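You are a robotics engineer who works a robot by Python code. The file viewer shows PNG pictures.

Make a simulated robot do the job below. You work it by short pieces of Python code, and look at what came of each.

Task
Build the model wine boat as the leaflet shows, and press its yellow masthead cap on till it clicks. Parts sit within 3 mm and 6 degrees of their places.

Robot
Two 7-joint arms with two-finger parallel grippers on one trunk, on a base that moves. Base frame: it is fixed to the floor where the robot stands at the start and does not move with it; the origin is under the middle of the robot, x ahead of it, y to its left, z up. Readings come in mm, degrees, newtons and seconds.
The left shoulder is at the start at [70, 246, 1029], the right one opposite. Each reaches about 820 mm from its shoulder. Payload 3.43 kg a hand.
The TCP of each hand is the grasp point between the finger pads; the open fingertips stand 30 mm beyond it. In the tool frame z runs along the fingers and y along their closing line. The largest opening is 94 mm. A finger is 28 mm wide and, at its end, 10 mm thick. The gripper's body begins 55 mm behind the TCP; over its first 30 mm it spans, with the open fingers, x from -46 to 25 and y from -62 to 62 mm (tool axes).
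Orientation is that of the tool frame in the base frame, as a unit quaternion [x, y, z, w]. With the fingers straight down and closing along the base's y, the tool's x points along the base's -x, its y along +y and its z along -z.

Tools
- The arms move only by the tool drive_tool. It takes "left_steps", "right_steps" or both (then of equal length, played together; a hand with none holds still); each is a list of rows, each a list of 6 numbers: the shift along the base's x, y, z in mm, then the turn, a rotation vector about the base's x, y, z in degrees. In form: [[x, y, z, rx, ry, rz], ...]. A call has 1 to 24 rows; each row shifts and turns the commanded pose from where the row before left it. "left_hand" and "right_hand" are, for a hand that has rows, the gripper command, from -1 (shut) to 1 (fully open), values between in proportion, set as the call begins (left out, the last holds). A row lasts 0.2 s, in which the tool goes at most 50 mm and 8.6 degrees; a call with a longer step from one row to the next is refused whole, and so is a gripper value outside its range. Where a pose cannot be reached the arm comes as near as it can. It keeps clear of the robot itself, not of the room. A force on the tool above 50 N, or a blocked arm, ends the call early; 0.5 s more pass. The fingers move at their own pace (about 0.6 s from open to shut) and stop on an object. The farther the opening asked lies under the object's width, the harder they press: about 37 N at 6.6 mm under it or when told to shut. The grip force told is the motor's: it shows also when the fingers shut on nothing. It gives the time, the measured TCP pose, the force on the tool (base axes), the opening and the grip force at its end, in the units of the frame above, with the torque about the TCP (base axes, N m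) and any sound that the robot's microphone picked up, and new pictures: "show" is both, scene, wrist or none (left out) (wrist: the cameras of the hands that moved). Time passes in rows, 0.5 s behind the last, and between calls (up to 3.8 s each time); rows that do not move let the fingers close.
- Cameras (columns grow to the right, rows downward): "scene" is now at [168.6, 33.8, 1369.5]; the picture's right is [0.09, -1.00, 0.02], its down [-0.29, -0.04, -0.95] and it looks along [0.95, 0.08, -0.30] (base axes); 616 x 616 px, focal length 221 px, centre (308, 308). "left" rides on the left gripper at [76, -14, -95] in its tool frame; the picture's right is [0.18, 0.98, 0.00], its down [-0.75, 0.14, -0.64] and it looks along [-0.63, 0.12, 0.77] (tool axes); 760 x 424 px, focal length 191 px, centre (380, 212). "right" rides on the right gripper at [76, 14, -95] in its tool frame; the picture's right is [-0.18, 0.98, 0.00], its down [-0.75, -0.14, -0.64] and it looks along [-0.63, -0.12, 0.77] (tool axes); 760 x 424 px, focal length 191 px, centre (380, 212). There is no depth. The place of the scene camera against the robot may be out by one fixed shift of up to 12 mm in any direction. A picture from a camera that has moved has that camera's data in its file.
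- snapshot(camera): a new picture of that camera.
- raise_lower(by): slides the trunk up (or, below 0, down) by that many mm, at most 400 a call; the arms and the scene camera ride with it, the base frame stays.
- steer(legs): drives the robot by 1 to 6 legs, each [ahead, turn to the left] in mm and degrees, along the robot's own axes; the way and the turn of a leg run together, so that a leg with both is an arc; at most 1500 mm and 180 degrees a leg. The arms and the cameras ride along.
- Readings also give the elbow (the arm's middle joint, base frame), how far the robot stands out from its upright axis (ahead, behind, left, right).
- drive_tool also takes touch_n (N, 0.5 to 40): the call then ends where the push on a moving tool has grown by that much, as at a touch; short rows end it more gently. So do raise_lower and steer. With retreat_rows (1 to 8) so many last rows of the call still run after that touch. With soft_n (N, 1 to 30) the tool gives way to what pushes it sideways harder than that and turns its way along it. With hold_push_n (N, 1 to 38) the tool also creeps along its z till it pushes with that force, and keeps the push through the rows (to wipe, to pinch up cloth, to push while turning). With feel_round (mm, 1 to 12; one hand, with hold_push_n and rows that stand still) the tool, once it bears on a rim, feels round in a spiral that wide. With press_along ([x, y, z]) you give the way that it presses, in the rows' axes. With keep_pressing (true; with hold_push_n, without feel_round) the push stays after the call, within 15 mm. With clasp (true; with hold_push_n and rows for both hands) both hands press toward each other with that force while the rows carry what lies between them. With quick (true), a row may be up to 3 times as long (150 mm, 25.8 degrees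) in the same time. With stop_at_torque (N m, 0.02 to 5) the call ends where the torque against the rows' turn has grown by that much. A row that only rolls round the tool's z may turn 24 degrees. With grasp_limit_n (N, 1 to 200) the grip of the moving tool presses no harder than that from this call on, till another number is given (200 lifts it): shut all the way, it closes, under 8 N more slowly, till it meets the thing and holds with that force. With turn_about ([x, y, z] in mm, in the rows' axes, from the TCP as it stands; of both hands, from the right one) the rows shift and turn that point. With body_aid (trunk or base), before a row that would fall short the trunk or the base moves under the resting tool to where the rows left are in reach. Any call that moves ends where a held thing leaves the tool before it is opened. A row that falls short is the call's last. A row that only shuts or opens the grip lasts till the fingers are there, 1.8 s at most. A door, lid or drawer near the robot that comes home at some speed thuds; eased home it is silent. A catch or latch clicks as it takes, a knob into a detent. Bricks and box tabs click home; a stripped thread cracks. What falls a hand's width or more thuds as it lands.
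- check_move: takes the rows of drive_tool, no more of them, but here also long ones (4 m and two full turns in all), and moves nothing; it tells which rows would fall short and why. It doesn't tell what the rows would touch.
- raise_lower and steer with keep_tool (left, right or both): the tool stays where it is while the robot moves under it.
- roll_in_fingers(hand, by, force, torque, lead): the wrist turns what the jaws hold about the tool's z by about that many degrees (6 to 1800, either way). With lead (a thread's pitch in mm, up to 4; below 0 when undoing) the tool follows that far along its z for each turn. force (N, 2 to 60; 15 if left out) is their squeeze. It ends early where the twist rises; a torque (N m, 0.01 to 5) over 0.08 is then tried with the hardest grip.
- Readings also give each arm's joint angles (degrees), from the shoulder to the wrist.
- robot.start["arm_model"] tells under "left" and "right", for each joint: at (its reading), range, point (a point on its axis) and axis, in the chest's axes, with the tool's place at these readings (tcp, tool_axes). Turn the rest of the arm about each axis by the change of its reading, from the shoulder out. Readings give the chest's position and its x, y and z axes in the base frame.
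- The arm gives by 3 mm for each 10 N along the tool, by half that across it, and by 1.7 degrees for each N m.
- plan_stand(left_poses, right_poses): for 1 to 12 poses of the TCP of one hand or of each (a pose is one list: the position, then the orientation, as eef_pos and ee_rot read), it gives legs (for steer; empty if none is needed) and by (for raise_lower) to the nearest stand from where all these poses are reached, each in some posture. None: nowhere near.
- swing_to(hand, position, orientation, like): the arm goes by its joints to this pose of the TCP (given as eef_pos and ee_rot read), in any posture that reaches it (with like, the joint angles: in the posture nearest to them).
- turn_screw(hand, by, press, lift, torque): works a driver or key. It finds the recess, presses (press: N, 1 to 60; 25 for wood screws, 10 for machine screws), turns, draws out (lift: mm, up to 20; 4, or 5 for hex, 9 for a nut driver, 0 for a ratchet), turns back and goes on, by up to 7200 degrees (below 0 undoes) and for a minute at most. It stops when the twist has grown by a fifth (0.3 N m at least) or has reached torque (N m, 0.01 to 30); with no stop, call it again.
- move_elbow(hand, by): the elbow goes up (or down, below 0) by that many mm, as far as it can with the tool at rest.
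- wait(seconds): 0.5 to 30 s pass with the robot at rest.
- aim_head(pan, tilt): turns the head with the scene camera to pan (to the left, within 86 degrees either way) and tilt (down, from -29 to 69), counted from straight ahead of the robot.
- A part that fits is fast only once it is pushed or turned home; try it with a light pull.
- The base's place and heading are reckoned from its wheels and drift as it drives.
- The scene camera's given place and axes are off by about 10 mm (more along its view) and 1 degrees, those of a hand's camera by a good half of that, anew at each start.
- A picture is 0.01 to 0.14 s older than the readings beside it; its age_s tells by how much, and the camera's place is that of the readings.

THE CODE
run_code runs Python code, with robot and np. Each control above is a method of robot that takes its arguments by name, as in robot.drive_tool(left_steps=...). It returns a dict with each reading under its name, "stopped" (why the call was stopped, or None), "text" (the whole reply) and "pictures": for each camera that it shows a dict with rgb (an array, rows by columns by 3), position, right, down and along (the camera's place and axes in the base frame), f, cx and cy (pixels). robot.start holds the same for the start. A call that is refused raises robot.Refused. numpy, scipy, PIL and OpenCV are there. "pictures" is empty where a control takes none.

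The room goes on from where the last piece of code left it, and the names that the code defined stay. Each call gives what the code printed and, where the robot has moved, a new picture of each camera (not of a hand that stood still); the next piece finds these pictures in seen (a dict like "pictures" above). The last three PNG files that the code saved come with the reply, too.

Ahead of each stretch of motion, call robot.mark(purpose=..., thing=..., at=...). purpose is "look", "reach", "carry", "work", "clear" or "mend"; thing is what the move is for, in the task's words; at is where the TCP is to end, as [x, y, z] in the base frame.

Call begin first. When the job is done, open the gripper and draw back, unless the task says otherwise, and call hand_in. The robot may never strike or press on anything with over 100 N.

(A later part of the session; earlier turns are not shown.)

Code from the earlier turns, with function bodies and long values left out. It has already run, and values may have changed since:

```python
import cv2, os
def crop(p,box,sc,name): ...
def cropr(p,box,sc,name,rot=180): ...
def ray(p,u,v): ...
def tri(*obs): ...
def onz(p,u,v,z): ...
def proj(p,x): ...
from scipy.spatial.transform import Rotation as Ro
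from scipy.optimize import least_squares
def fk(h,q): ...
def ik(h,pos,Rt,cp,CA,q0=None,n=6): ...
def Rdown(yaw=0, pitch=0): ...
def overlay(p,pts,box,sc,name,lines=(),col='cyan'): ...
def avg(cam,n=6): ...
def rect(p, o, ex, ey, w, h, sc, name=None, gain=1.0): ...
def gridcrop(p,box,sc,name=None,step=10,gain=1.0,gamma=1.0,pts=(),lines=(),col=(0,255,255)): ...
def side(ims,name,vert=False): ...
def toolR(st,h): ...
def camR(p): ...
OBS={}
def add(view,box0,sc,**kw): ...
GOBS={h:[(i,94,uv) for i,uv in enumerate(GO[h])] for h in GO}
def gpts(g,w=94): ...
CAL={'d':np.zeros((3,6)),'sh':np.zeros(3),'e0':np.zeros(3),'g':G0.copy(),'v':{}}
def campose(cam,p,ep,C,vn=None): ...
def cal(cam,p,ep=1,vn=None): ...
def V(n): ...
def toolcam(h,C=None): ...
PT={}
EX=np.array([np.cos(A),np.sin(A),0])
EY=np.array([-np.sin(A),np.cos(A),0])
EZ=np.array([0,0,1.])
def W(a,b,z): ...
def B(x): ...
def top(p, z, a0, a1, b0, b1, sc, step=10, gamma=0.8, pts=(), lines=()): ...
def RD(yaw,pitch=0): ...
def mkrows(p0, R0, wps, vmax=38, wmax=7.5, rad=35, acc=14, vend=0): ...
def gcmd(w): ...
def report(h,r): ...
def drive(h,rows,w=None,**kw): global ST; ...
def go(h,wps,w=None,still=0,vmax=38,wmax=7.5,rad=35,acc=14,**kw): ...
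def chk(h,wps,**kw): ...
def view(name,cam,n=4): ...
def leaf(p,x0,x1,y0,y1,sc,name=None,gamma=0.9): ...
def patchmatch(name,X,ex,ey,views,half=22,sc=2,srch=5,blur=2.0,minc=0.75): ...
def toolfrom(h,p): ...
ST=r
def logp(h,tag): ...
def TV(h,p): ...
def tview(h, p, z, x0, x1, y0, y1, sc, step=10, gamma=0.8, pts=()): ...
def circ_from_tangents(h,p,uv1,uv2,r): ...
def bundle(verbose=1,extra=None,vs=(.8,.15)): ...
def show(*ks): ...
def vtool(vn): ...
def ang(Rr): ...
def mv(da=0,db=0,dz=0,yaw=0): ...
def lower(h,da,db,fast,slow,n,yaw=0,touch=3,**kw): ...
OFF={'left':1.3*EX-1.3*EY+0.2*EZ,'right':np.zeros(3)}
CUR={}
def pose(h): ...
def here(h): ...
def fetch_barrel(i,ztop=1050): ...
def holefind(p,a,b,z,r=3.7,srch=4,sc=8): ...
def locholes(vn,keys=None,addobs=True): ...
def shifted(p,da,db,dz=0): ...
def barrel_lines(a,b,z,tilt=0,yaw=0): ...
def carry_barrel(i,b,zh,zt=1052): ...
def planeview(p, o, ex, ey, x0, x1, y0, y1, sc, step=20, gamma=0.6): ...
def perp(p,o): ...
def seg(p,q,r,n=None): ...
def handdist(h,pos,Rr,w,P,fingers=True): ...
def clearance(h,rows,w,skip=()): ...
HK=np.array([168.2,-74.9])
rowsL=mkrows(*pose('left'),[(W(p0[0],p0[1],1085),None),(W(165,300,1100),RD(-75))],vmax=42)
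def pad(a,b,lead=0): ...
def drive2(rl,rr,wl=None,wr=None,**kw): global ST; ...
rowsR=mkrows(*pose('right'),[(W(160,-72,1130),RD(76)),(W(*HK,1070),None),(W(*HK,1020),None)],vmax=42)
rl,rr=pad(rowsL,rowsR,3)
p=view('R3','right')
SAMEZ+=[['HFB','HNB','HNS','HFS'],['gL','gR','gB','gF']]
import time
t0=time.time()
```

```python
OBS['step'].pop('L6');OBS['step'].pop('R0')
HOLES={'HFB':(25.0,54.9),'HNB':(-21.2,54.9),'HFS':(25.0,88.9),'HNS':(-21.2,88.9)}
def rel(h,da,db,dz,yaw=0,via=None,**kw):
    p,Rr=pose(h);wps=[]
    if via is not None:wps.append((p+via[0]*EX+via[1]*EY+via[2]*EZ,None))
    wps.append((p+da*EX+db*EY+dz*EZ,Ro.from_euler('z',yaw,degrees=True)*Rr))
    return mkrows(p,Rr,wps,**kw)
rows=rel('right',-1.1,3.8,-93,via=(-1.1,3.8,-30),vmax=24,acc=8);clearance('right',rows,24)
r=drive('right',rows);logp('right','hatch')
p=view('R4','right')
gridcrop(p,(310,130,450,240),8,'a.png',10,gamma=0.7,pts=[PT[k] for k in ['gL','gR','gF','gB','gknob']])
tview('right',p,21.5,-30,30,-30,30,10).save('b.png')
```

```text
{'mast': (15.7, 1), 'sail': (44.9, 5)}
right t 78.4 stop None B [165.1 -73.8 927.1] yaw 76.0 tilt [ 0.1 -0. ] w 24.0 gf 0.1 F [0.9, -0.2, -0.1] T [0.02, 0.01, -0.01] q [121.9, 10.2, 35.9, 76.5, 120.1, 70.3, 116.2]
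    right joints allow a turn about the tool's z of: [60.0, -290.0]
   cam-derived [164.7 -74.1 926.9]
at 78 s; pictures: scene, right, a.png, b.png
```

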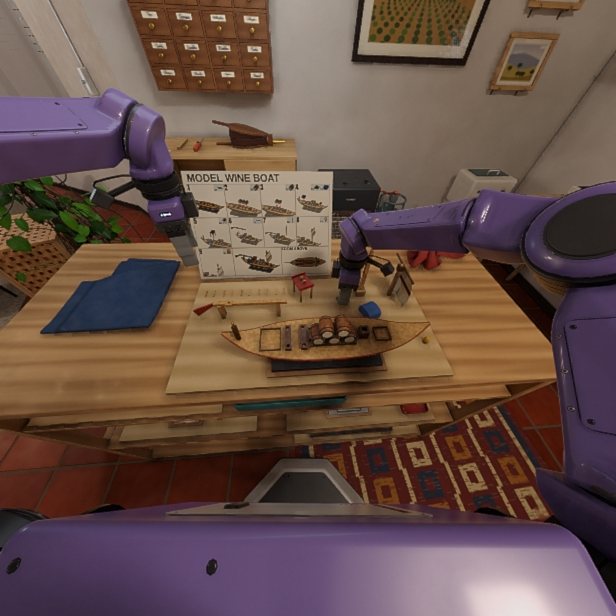

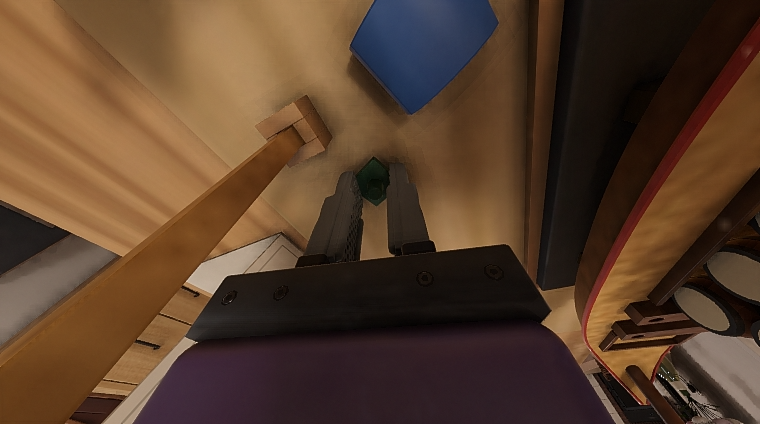

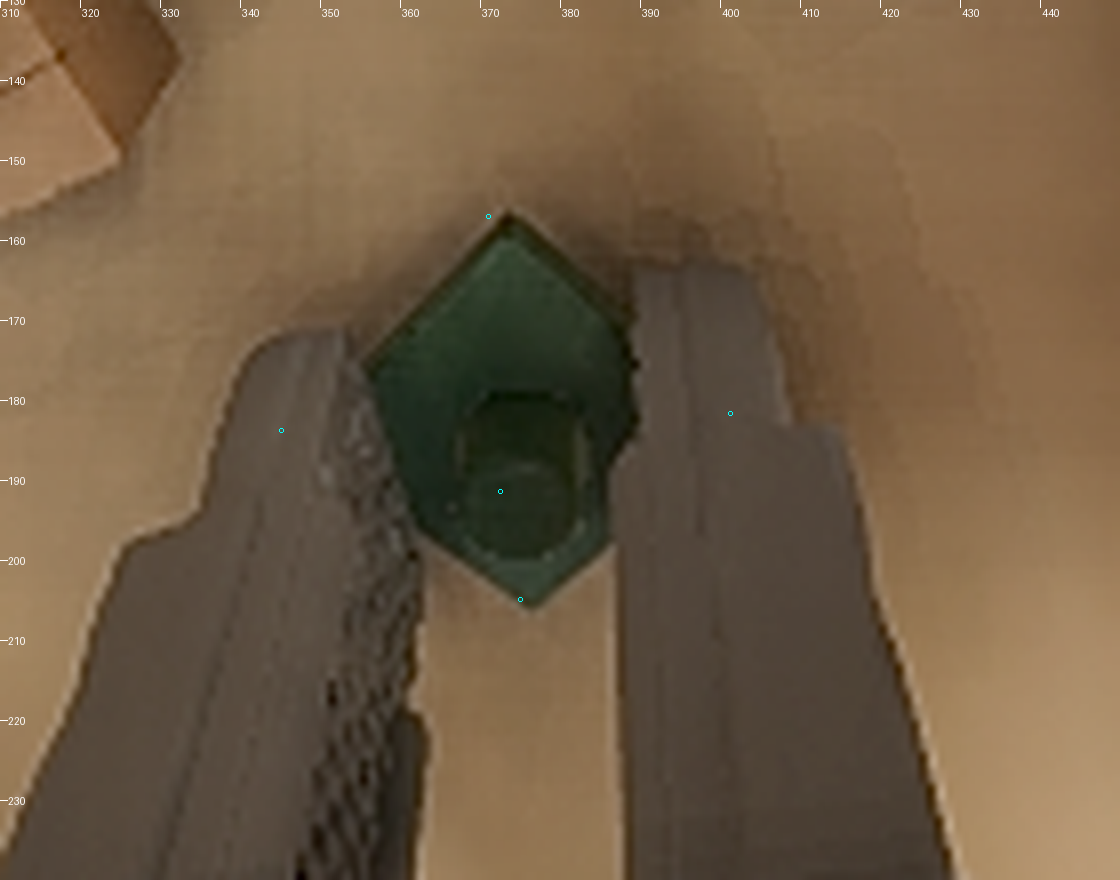

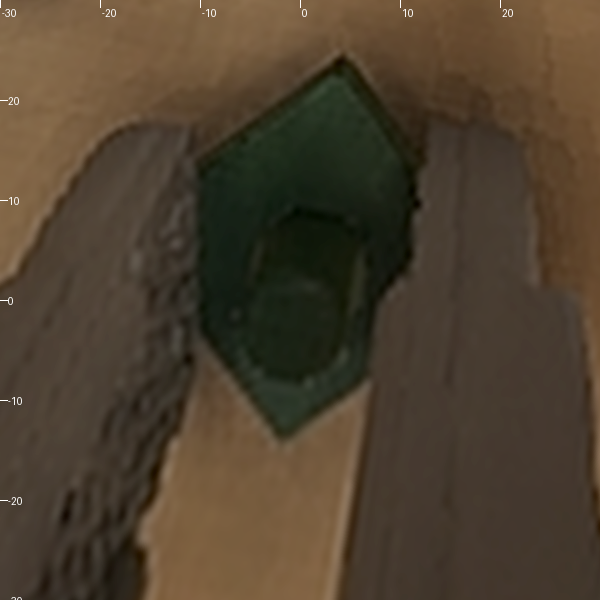

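```python
r=drive('right',[[0]*6],w=5)
p=view('R5','right')
tview('right',p,33.5,-30,30,-30,30,10,gamma=0.55).save('b.png')
HF=np.array([1.6,-124.1])
p0=here('right')
wps=[(W(p0[0],p0[1],975),None),(W(110,-85,1020),RD(68)),(W(HF[0],HF[1]-3,1035),RD(53.5)),(W(HF[0],HF[1]-3,1012),None)]
rows=mkrows(*pose('right'),wps,vmax=36,rad=25);clearance('right',rows,10);print(len(rows),robot.check_move(right_steps=rows)['text'])
```

```text
right t 79.2 stop None B [165.1 -74.1 927.1] yaw 76.0 tilt [ 0.1 -0.2] w 10.1 gf 26.5 F [-0.1, 0.0, 0.7] T [0.0, 0.0, 0.02] q [122.0, 10.3, 35.9, 76.7, 120.1, 70.3, 116.2]
    left_mean force: [-0.02, 0.15, 0.1]
    right_mean force: [0.0, -0.19, 0.04]
    right joints allow a turn about the tool's z of: [60.0, -290.0]
{'mast': (8.7, 2), 'barrels': (43.5, 6), 'bow': (30.1, 8), 'step': (15.6, 8)}
9 every row is in reach
at 79 s; pictures: scene, right, b.png
```

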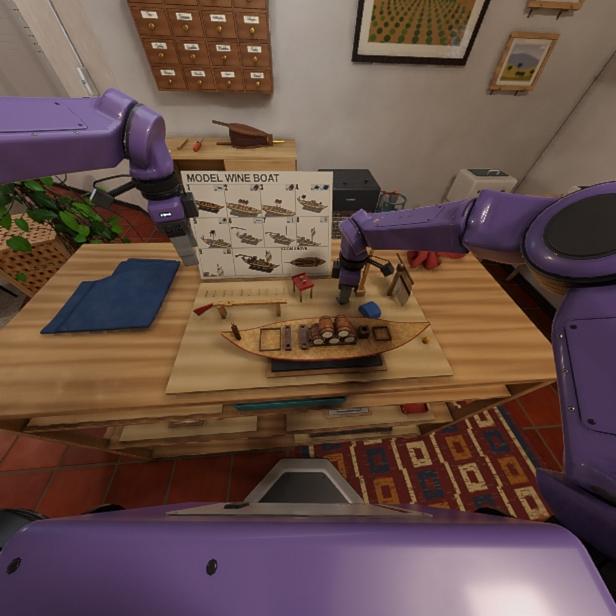

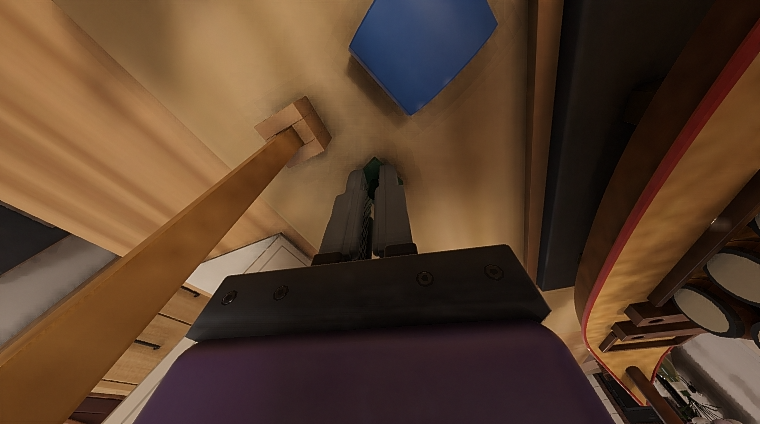

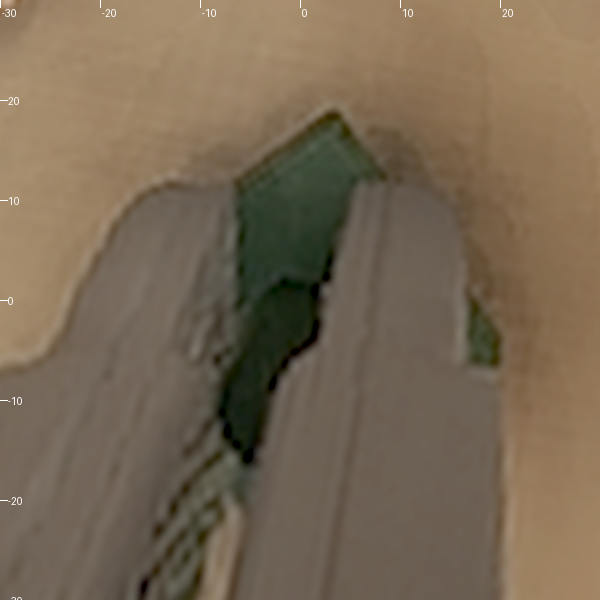

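```python
TH=np.array([-0.4,-126.8])
wps=[(W(p0[0],p0[1]+1,965),None),(W(105,-66,1015),RD(70)),(W(TH[0]+5,TH[1],1040),RD(53.5)),(W(*TH,1012),None)]
rows=mkrows(*pose('right'),wps,vmax=34,rad=22)+[mv(0,0,-4),mv(0,0,-2)];clearance('right',rows,10)
robot.mark(purpose="carry",thing="green hatch to its frame",at=W(*TH,995).tolist())
r=drive('right',rows);logp('right','hov')
p=view('R6','right')
gridcrop(p,(320,120,440,230),8,'a.png',10,gamma=0.6,pts=[PT[k] for k in ['hFB','hFS','hNB','hNS','step']])
gridcrop(p,(180,0,660,300),3,'b.png',10,gamma=0.7,pts=list(PT.values()))
```

```text
{'mast': (15.0, 2), 'barrels': (38.3, 6), 'bow': (28.6, 11), 'step': (14.1, 11)}
right t 82.1 stop None B [   0.7 -125.1 1004.6] yaw 53.5 tilt [0.  0.4] w 10.1 gf 26.9 F [-0.5, -0.7, 0.0] T [0.0, 0.03, 0.01] q [157.1, 27.6, 25.9, 120.8, 121.8, 64.6, 146.8]
    right joints allow a turn about the tool's z of: [50.0, -320.0]
   cam-derived [  -0.1 -125.  1003.6]
at 82 s; pictures: scene, right, a.png, b.png
```

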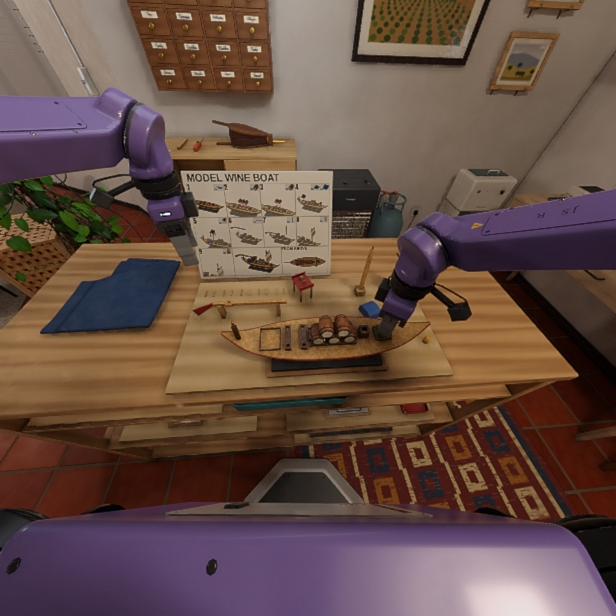

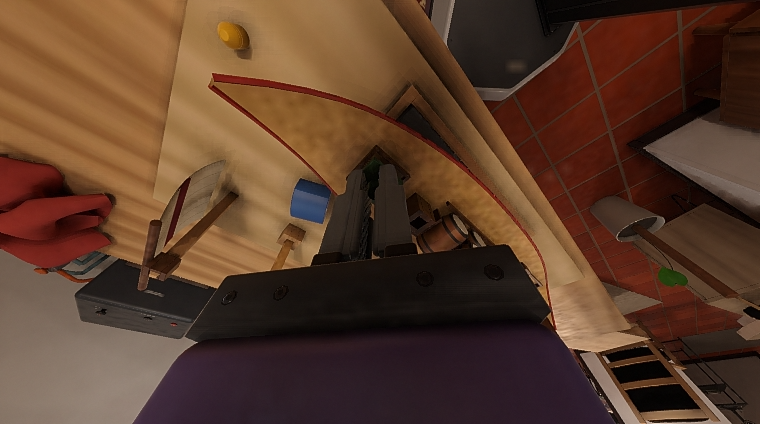

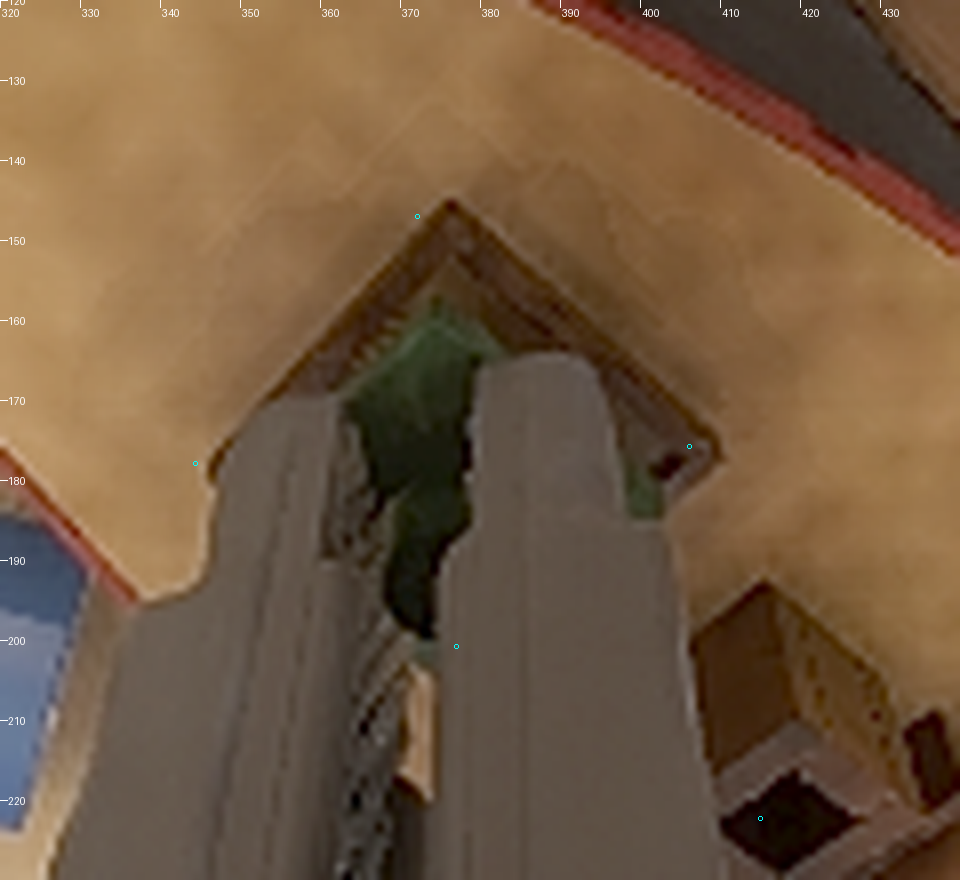

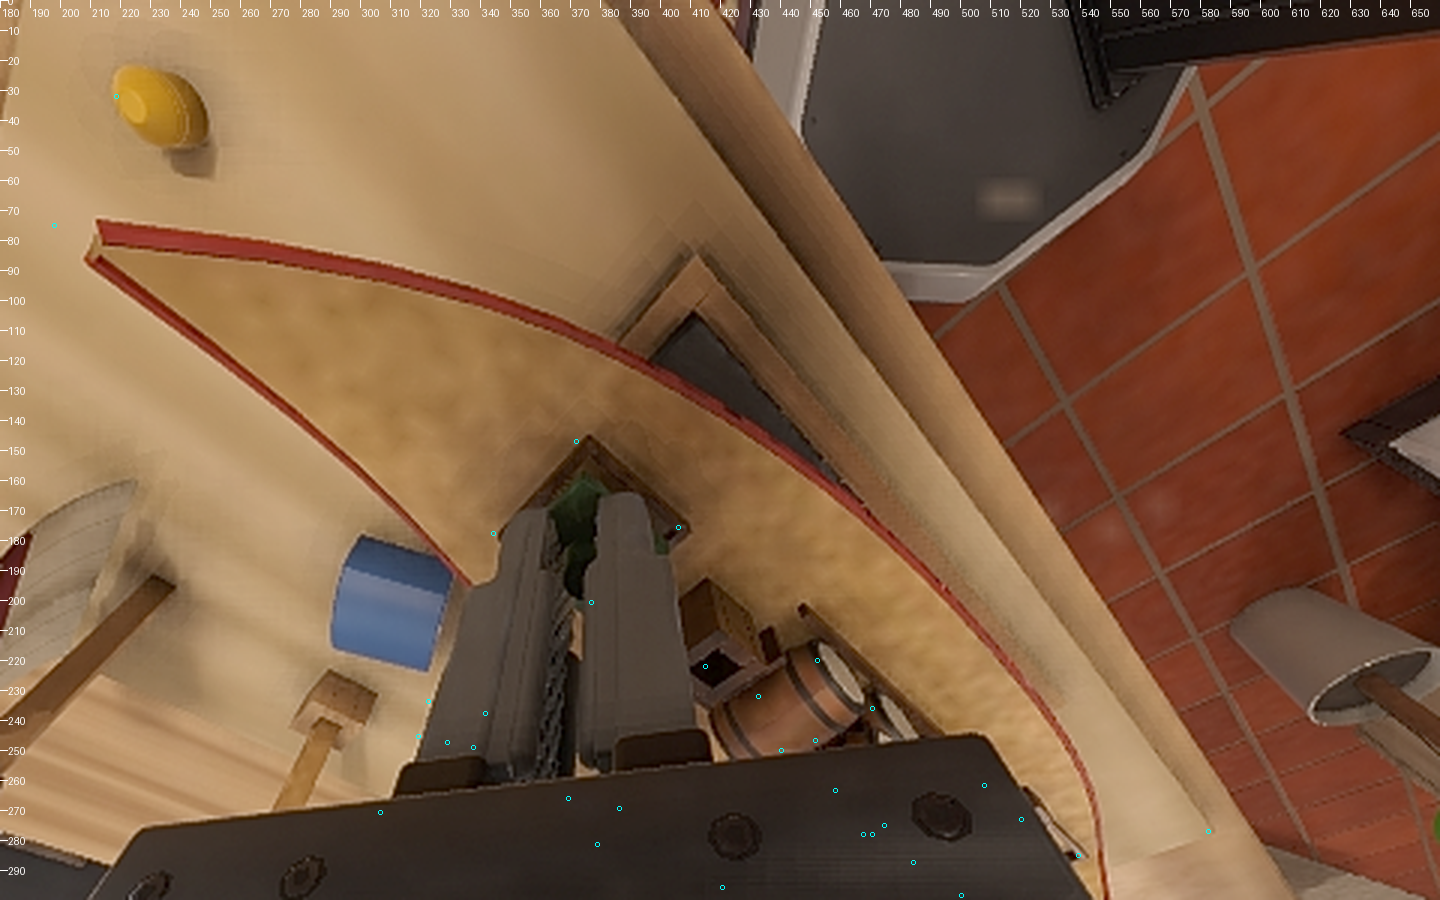

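```python
side([top(p,961,-25,30,-150,-95,12,gamma=0.55,step=5),top(p,1003.6-33.5,-25,30,-150,-95,12,gamma=0.55,step=5)],'a.png')
side([gridcrop(p,(125,150,245,300),6,None,10,gamma=0.6),gridcrop(p,(200,10,260,100),8,None,10,gamma=0.7)],'b.png')
side([gridcrop(p,(400,185,450,240),10,None,10,gamma=0.6),gridcrop(p,(540,260,600,300),10,None,10,gamma=0.8)],'c.png')
```

```text
at 82 s; pictures: a.png, b.png, c.png
```

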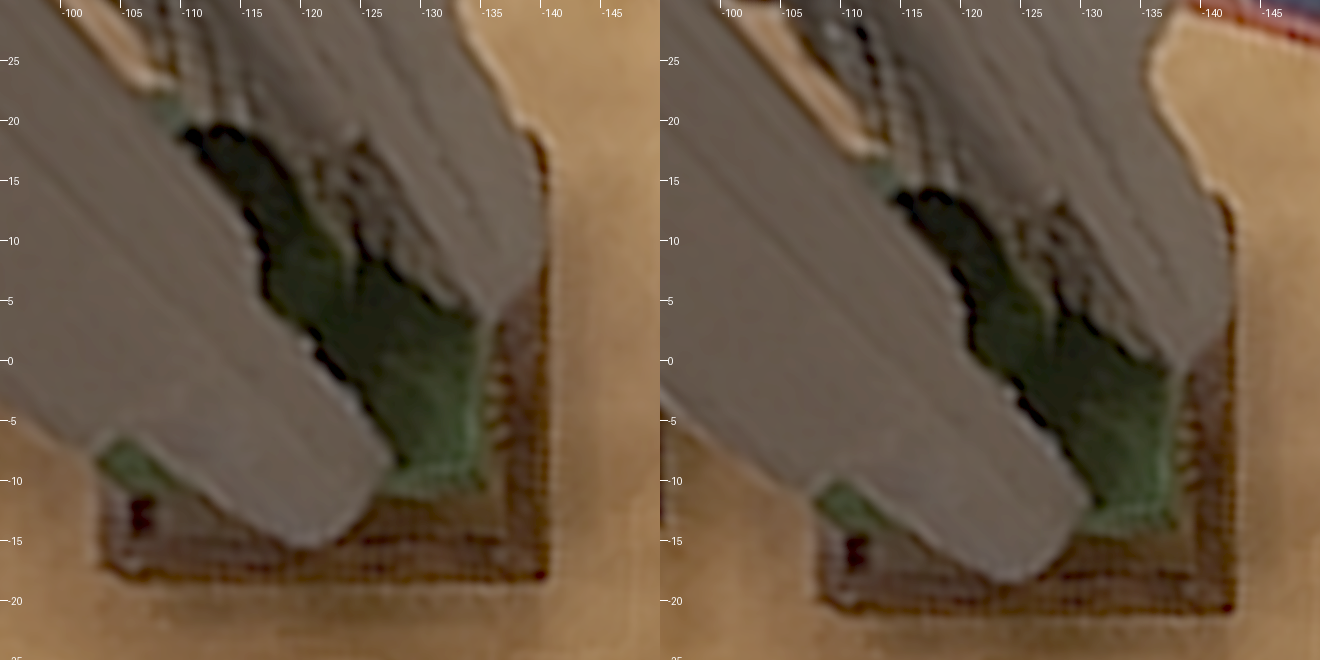

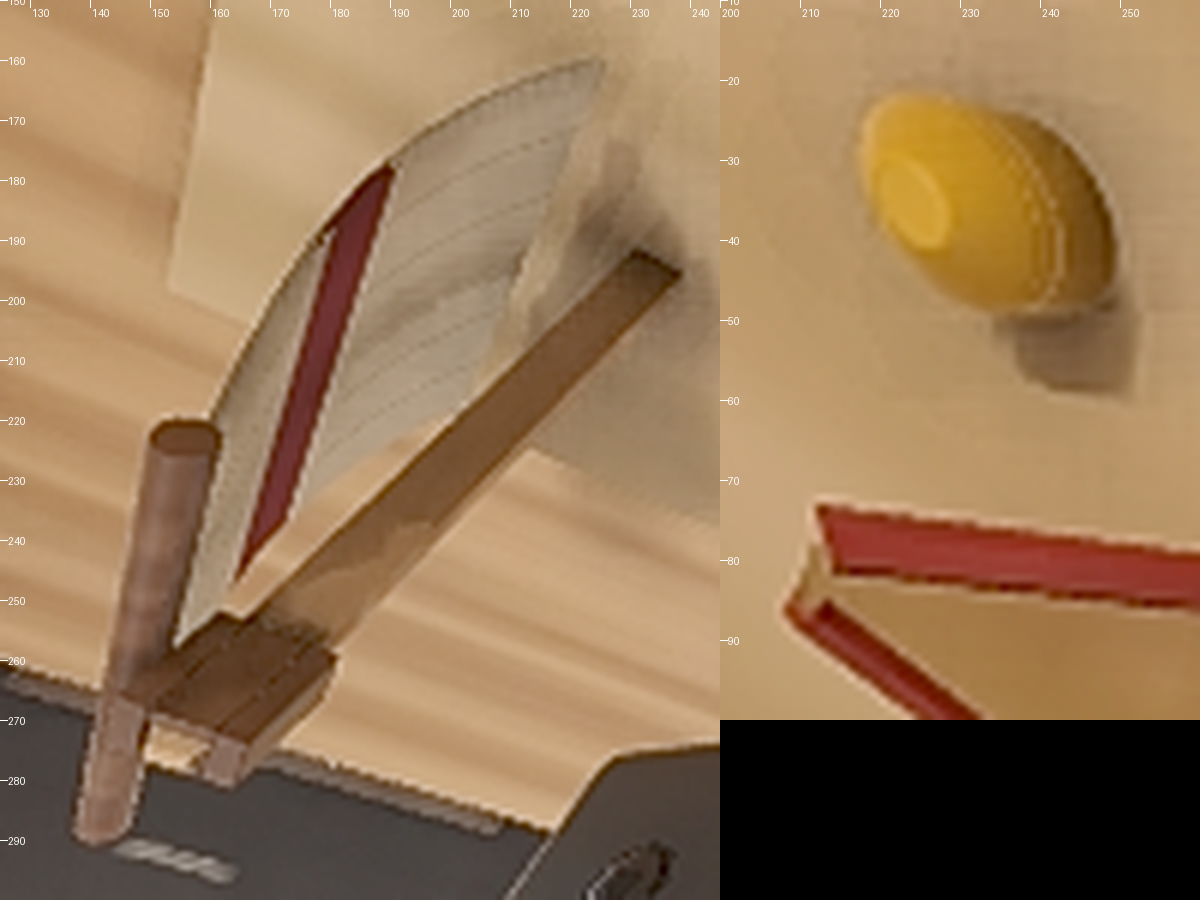

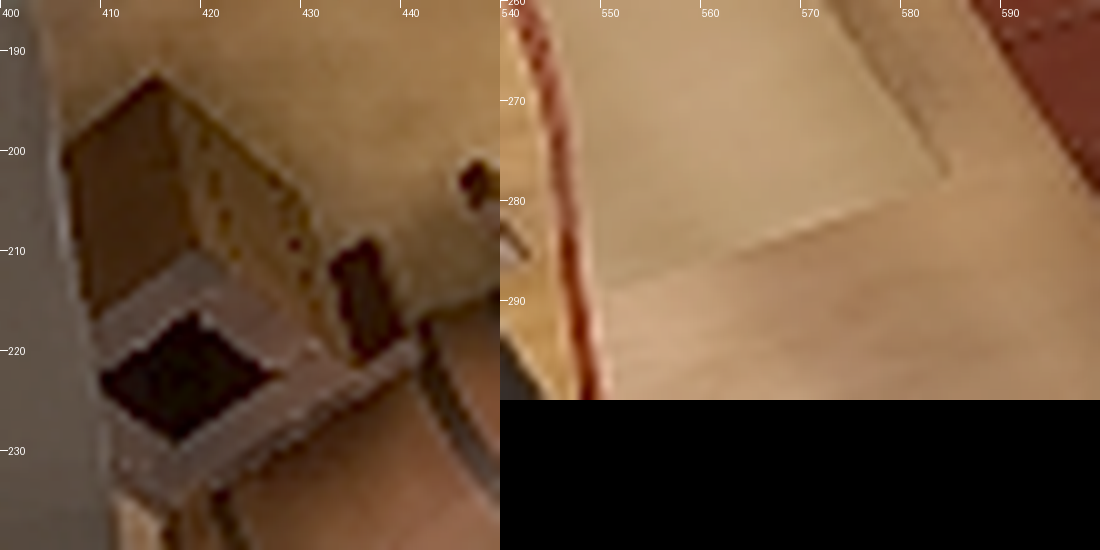

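```python
add('R6',(0,0),1,step=(418.5,222.8),FL=(585.2,278),captop=(224,35.4),yardN=(156,222.8),hNB=tuple(proj(p,W(-15.9,-138.3,961))),hNS=tuple(proj(p,W(-15.9,-104.5,961))),boardBR=(153.2,198.3))
add('R2',(350,0),4.4,boardBR=(155,714));SAMEZ[0].append('boardBR')
add('R4',(310,130),8,gR=(510,238),gL=(530,608),gknob=(523,512))
OBS['gknob'].pop('R0');OBS['bow'].pop('R6',None)
bundle(0);print(CAL['d'],CAL['v']['R6'],CAL['v']['R4'])
show('step','hFB','hFS','hNB','hNS','captop','yardN','yardF','gL','gknob')
print(B(vtool('R6')[0]),ang(vtool('R6')[1]),B(vtool('R4')[0]))
p=V('R6');tp,tR=vtool('R6');print('hatch centre',B(tp+tR.apply([-3.4,0,33.5])))
side([top(p,PT['hNB'][2],-25,30,-150,-95,12,gamma=0.55,step=5),top(p,tp[2]-33.5,-25,30,-150,-95,12,gamma=0.55,step=5)],'a.png')
```

```text
[[ 3.58  5.46 11.94 -0.85  0.13 -0.63]
 [ 5.65 -5.63  6.1   0.33 -0.02  0.49]
 [ 4.89 -0.84  5.55 -0.07 -0.64  0.14]] [ 0.33 -1.53  0.86 -0.13 -0.09 -0.12] [ 0.44 -0.79 -0.07 -0.04 -0.03 -0.01]
step [  1.8 -78.6 980.8]
hFB [  18.6 -140.5  960.7]
hFS [  18.1 -106.2  960.7]
hNB [ -15.2 -140.3  961. ]
hNS [ -15.6 -105.8  960.5]
captop [  12.  -262.7  909.4]
yardN [ 118.7 -229.3  997.4]
yardF [ 241.5 -229.8  997.4]
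gL [174.6 -53.8 893.7]
gknob [166.4 -72.4 905.4]
[   0.4 -127.  1004.4] [53.4  0.   0.2] [165.1 -75.  926.8]
hatch centre [   2.4 -124.1  970.9]
at 82 s; pictures: a.png
```

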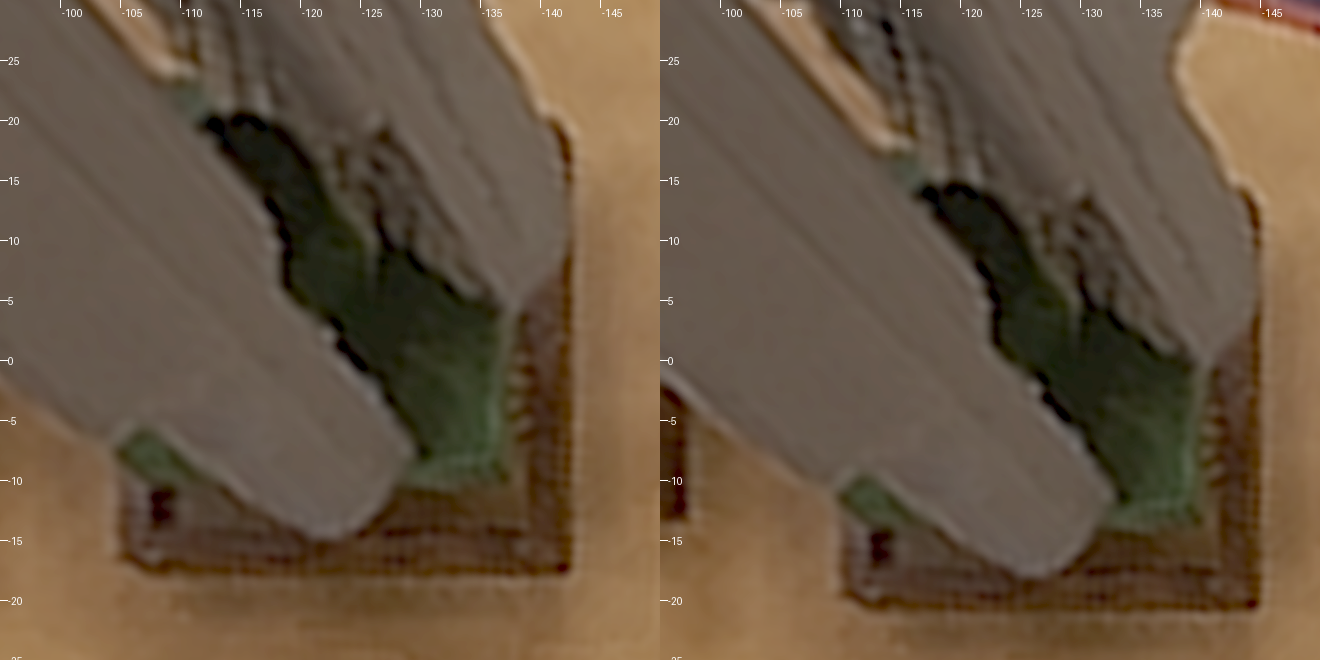

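```python
r=drive('right',[mv(-0.7,1.1,-1.2)]+[mv(0,0,-1.3)]*9,touch_n=2.5);logp('right','set')
p=view('R7','right')
side([top(p,961,-25,30,-150,-95,12,gamma=0.55,step=5),top(p,vtool('R7')[0][2]-33.5,-25,30,-150,-95,12,gamma=0.55,step=5)],'a.png')
```

```text
right t 83.6 stop stopped in row 5 (right hand): the force on the tool changed by as much as was asked; the commanded pose now lies on the row's line, as far along as the tool got B [  -0.4 -124.6 1000.5] yaw 53.6 tilt [0.  0.4] w 10.1 gf 26.1 F [1.5, 0.5, -0.9] T [-0.01, -0.03, 0.02] q [156.7, 27.4, 26.0, 121.2, 121.7, 63.6, 147.7]
    right joints allow a turn about the tool's z of: [50.0, -320.0]
    stopped in row 5 (right hand): the force on the tool changed by as much as was asked; the commanded pose now lies on the row's line, as far along as the tool got
   cam-derived [  -0.5 -124.8 1000.1]
at 84 s; pictures: scene, right, a.png
```

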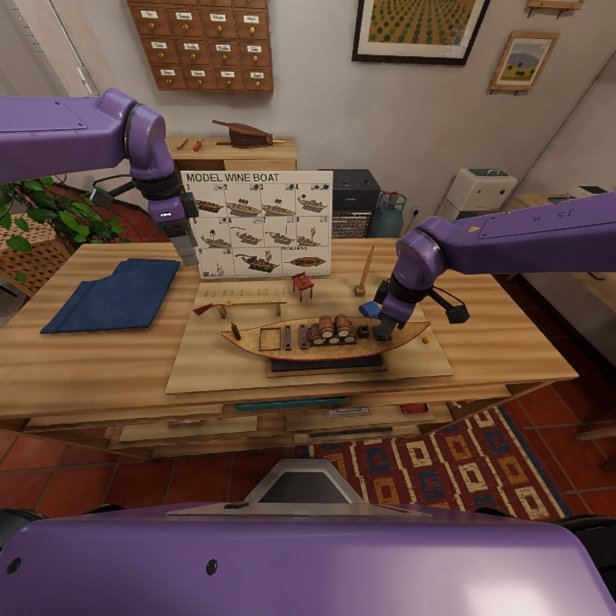

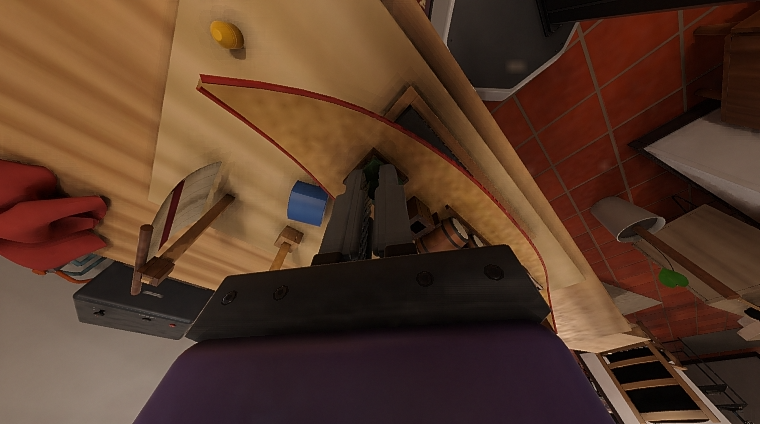

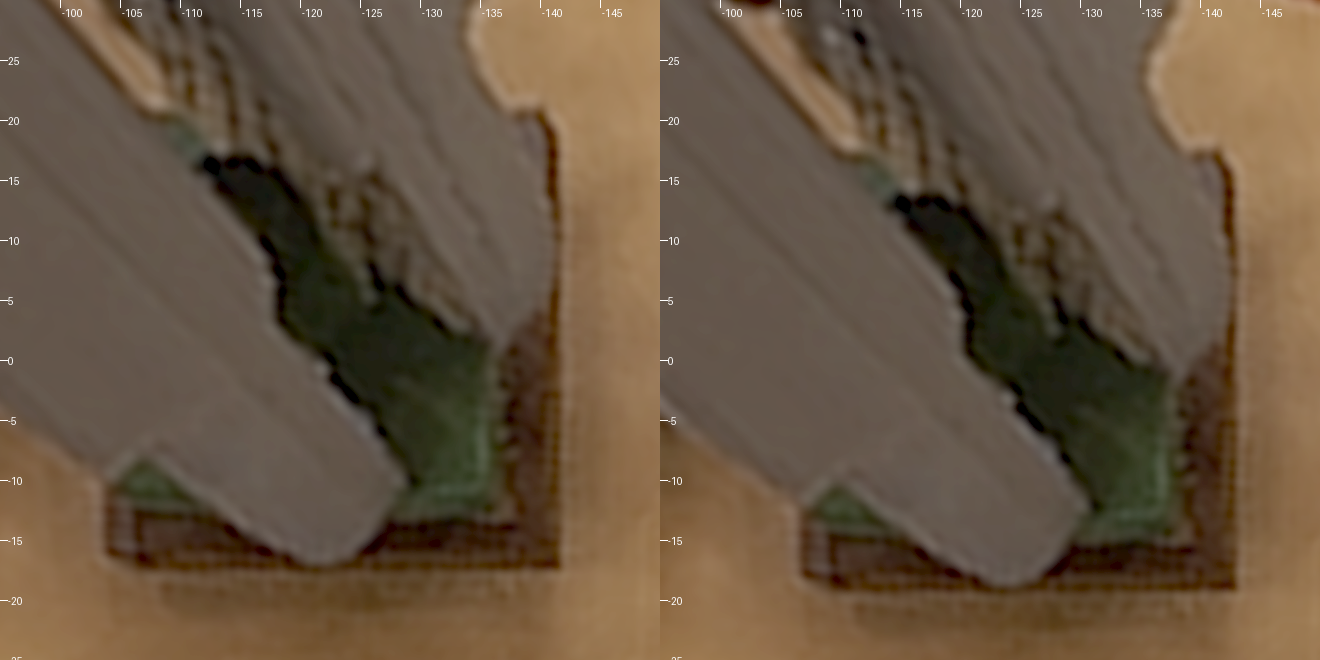

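```python
r=drive('right',[mv(0.3,-0.8,0)]+[mv(0,0,-1.0)]*7,touch_n=3);logp('right','set')
p=view('R8','right')
side([top(p,961,-25,30,-150,-95,12,gamma=0.55,step=5),top(p,vtool('R8')[0][2]-33.5,-25,30,-150,-95,12,gamma=0.55,step=5)],'a.png')
```

```text
right t 85.7 stop stopped in row 8 (right hand): the force on the tool changed by as much as was asked; the commanded pose now lies on the row's line, as far along as the tool got B [  -0.8 -125.2  995.8] yaw 53.6 tilt [-0.   0.3] w 10.1 gf 26.2 F [0.1, -0.1, -1.5] T [-0.02, 0.0, -0.03] q [156.0, 27.3, 25.8, 121.3, 121.5, 62.9, 148.1]
    right joints allow a turn about the tool's z of: [50.0, -330.0]
    stopped in row 8 (right hand): the force on the tool changed by as much as was asked; the commanded pose now lies on the row's line, as far along as the tool got
   cam-derived [  -2.  -125.9  995.7]
at 86 s; pictures: scene, right, a.png
```

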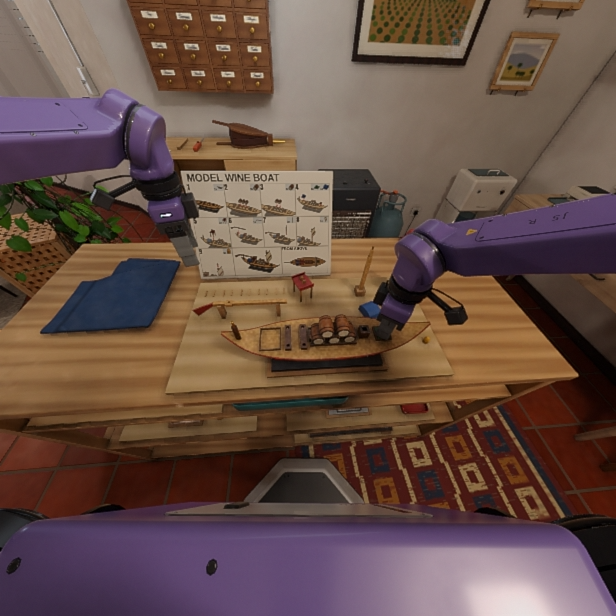

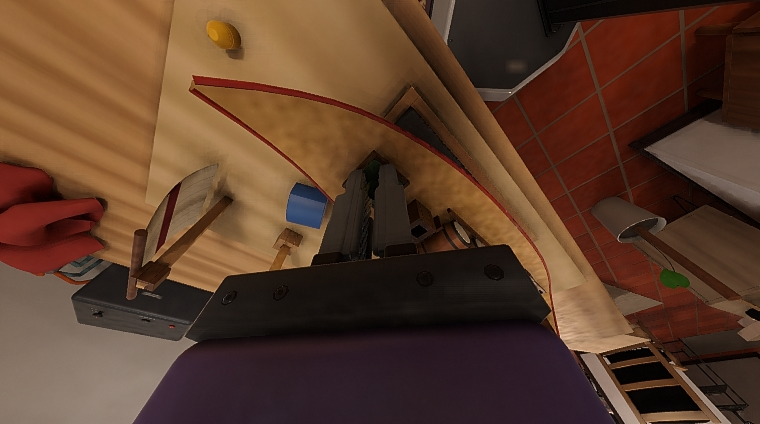

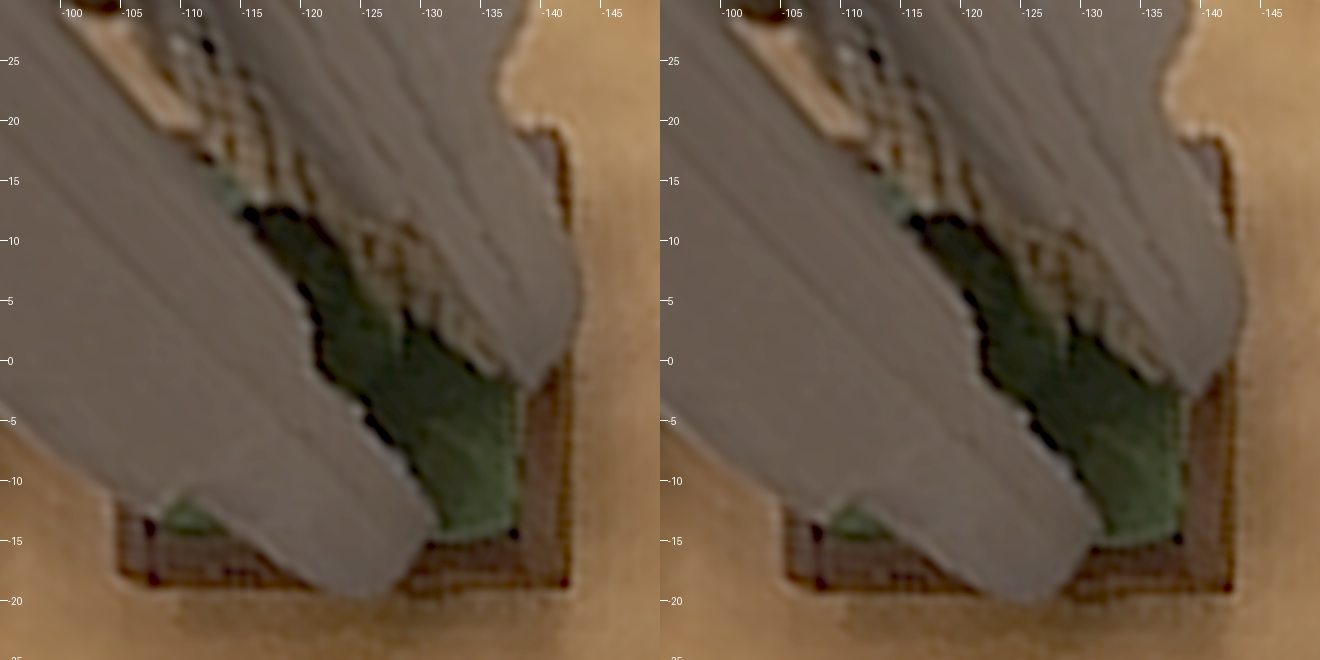

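```python
robot.mark(purpose="clear",thing="green hatch",at=W(0,-126,1030).tolist())
r=drive('right',[[0]*6],w=26)
from scipy.spatial import ConvexHull
def cabpts(x,z0=888.5):
    a,b,yaw,Ln,Wd,hw,H=x;t=np.linspace(-1,1,15);s_=H-hw;Rr=(Ln**2/4+s_**2)/(2*s_);th=np.arcsin(min(1,Ln/2/Rr))*t
    prof=np.r_[[[-Ln/2,0],[Ln/2,0]],np.c_[Rr*np.sin(th),H-Rr*(1-np.cos(th))]]
    P_=np.array([[u,sb*Wd/2,z] for u,z in prof for sb in(-1,1)]);P_=Ro.from_euler('z',yaw,degrees=True).apply(P_)
    return np.array([W(a+u,b+v,z0+z) for u,v,z in P_])
def projn(p,X):
    d=X-p['position'];z=d@p['along'];return np.c_[p['cx']+p['f']*(d@p['right'])/z,p['cy']+p['f']*(d@p['down'])/z]
def bluebound(p,c,h=110):
    u0,v0=max(0,int(c[0]-h)),max(0,int(c[1]-h));im=p['rgb'][v0:int(c[1]+h),u0:int(c[0]+h)].astype('f')
    im=cv2.resize(im,None,fx=4,fy=4,interpolation=cv2.INTER_CUBIC);m=((im[...,2]-im[...,0])/(im.sum(2)+1)>-0.03).astype(np.uint8)
    n,lab=cv2.connectedComponents(m);l=lab[int((c[1]-v0)*4),int((c[0]-u0)*4)]
    cs=cv2.findContours((lab==l).astype(np.uint8),cv2.RETR_EXTERNAL,cv2.CHAIN_APPROX_NONE)[0];c_=max(cs,key=len)[::6,0]/4+0.125+[u0,v0]
    return c_[c_[:,1]>1.5]
cv_=['R2','R3','R4','R8','L2'];cb={v:bluebound(V(v),proj(V(v),W(114,-140,905))) for v in cv_}
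def hullres(X,v,pts):
    eq=ConvexHull(projn(V(v),X)).equations;return (pts@eq[:,:2].T+eq[:,2]).max(1)
CAL['v']['R8']=np.array([1.2,-0.5,0.3,0,0,0])
VV={v:V(v) for v in cv_}
def f(x):
    X=cabpts(x);out=[]
    for v in cv_:
        eq=ConvexHull(projn(VV[v],X)).equations;out.append((cb[v]@eq[:,:2].T+eq[:,2]).max(1))
    return np.concatenate(out)
o=least_squares(f,[114,-140,22.5,50,40,16,28],loss='soft_l1',f_scale=0.7);CABX=o.x;print(o.x,np.sqrt((o.fun**2).mean()))
X=cabpts(o.x);ims=[]
for v in cv_:
    c=proj(VV[v],W(114,-140,905));h=int(np.ptp(projn(VV[v],X),axis=0).max()*0.7);ims.append(gridcrop(VV[v],(int(c[0]-h),int(c[1]-h),int(c[0]+h),int(c[1]+h)),150/h,None,0,pts=X,gamma=.7))
side(ims,'a.png')
```

```text
right t 86.4 stop None B [  -0.2 -125.8  995.6] yaw 53.6 tilt [-0.   0.3] w 26.3 gf 0.0 F [-0.2, 0.5, 0.9] T [-0.02, 0.04, 0.02] q [156.1, 27.3, 25.7, 121.3, 121.4, 62.9, 148.0]
    left_mean force: [0.33, -0.15, 0.01]
    right_mean force: [0.37, 0.54, 0.62]
    right joints allow a turn about the tool's z of: [50.0, -330.0]
[ 112.66 -138.31   21.65   47.2    39.06   21.16   31.86] 0.8407267459982842
at 86 s; pictures: scene, right, a.png
```

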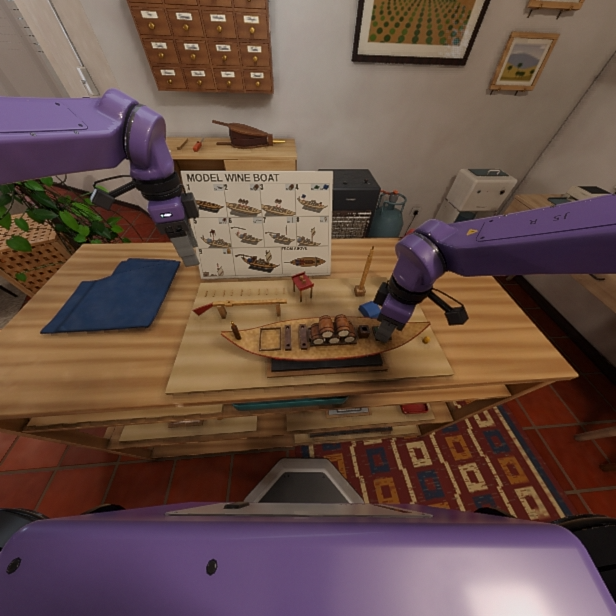

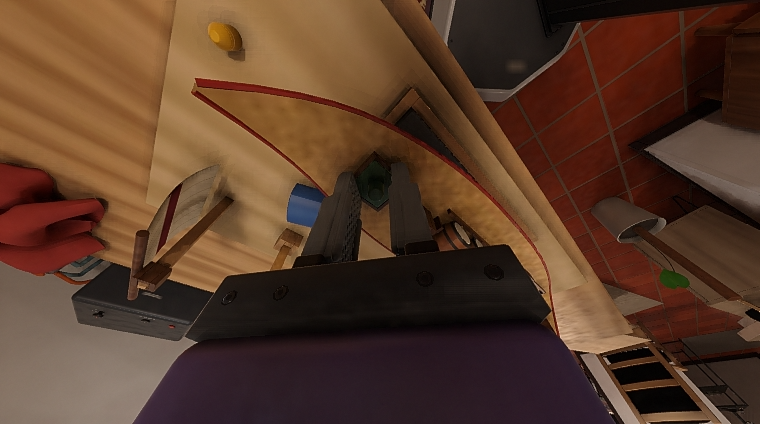

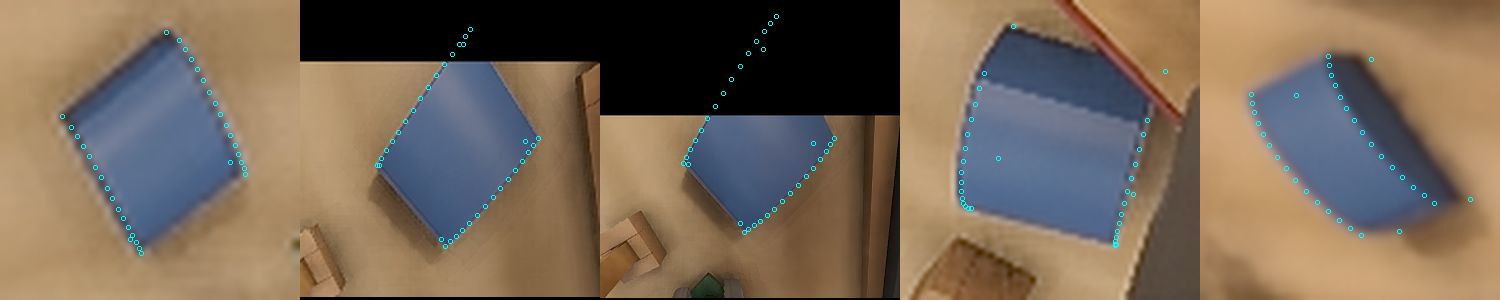

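```python
VO={'left':np.zeros(3),'right':0.5*EX-1.3*EY+0.3*EZ}
def pose(h):
    if CUR.get(h,(None,))[0]==ST['time_s']: return CUR[h][1]
    a=np.array(ST[h+'_eef_pos'],float)+OFF[h];Ra=Ro.from_quat(ST[h+'_ee_rot'])
    c,Rc=toolfrom(h,avg(h,1));o=((a+c)/2+VO[h],Ro.concatenate([Ra,Rc]).mean());CUR[h]=(ST['time_s'],o);return o
CUR.clear()
def longrows(h,wps):
    p,Rr=pose(h);rows=[]
    for q,Rq in wps:
        Rq=Rq if Rq is not None else Rr;rows.append([float(x) for x in np.r_[q-p,np.degrees((Rq*Rr.inv()).as_rotvec())]]);p,Rr=q,Rq
    return rows
CC=CABX[:2];p0=here('right');CF=np.array([2.1,127.5])
for yaw,pit,z in ((21.7,0,931.5),(111.7,-5,928)):
    wps=[(W(p0[0],p0[1],1030),None),(W(*CC,1030),RD(yaw,pit)),(W(*CC,z),None)]
    clearance('right',mkrows(*pose('right'),wps),62)
    wps+=[(W(*CC,1030),None),(W(*CF,1060),RD(yaw-21.7,pit)),(W(*CF,1000),None)]
    print(robot.check_move(right_steps=longrows('right',wps))['text'])
side([top(V(v),961,-35,40,95,160,8,gamma=.6) for v in ['L30','S2']],'a.png')
```

```text
{'mast': (22.6, 9), 'sail': (36.4, 8), 'barrels': (33.8, 0), 'bow': (23.3, 0), 'step': (11.9, 0)}
right hand would fall short: row 5, 6 (row 5: joint 6, 7 at its end (1 is at the shoulder); short by 93.0 mm and 8.0 degrees; another posture of the arm reaches the last pose; with body_aid the robot looks for a place from which the rows are in reach)
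{'mast': (20.6, 13), 'sail': (15.0, 13), 'barrels': (33.8, 0), 'bow': (23.3, 0), 'step': (11.9, 0)}
every row is in reach
at 86 s; pictures: scene, a.png
```

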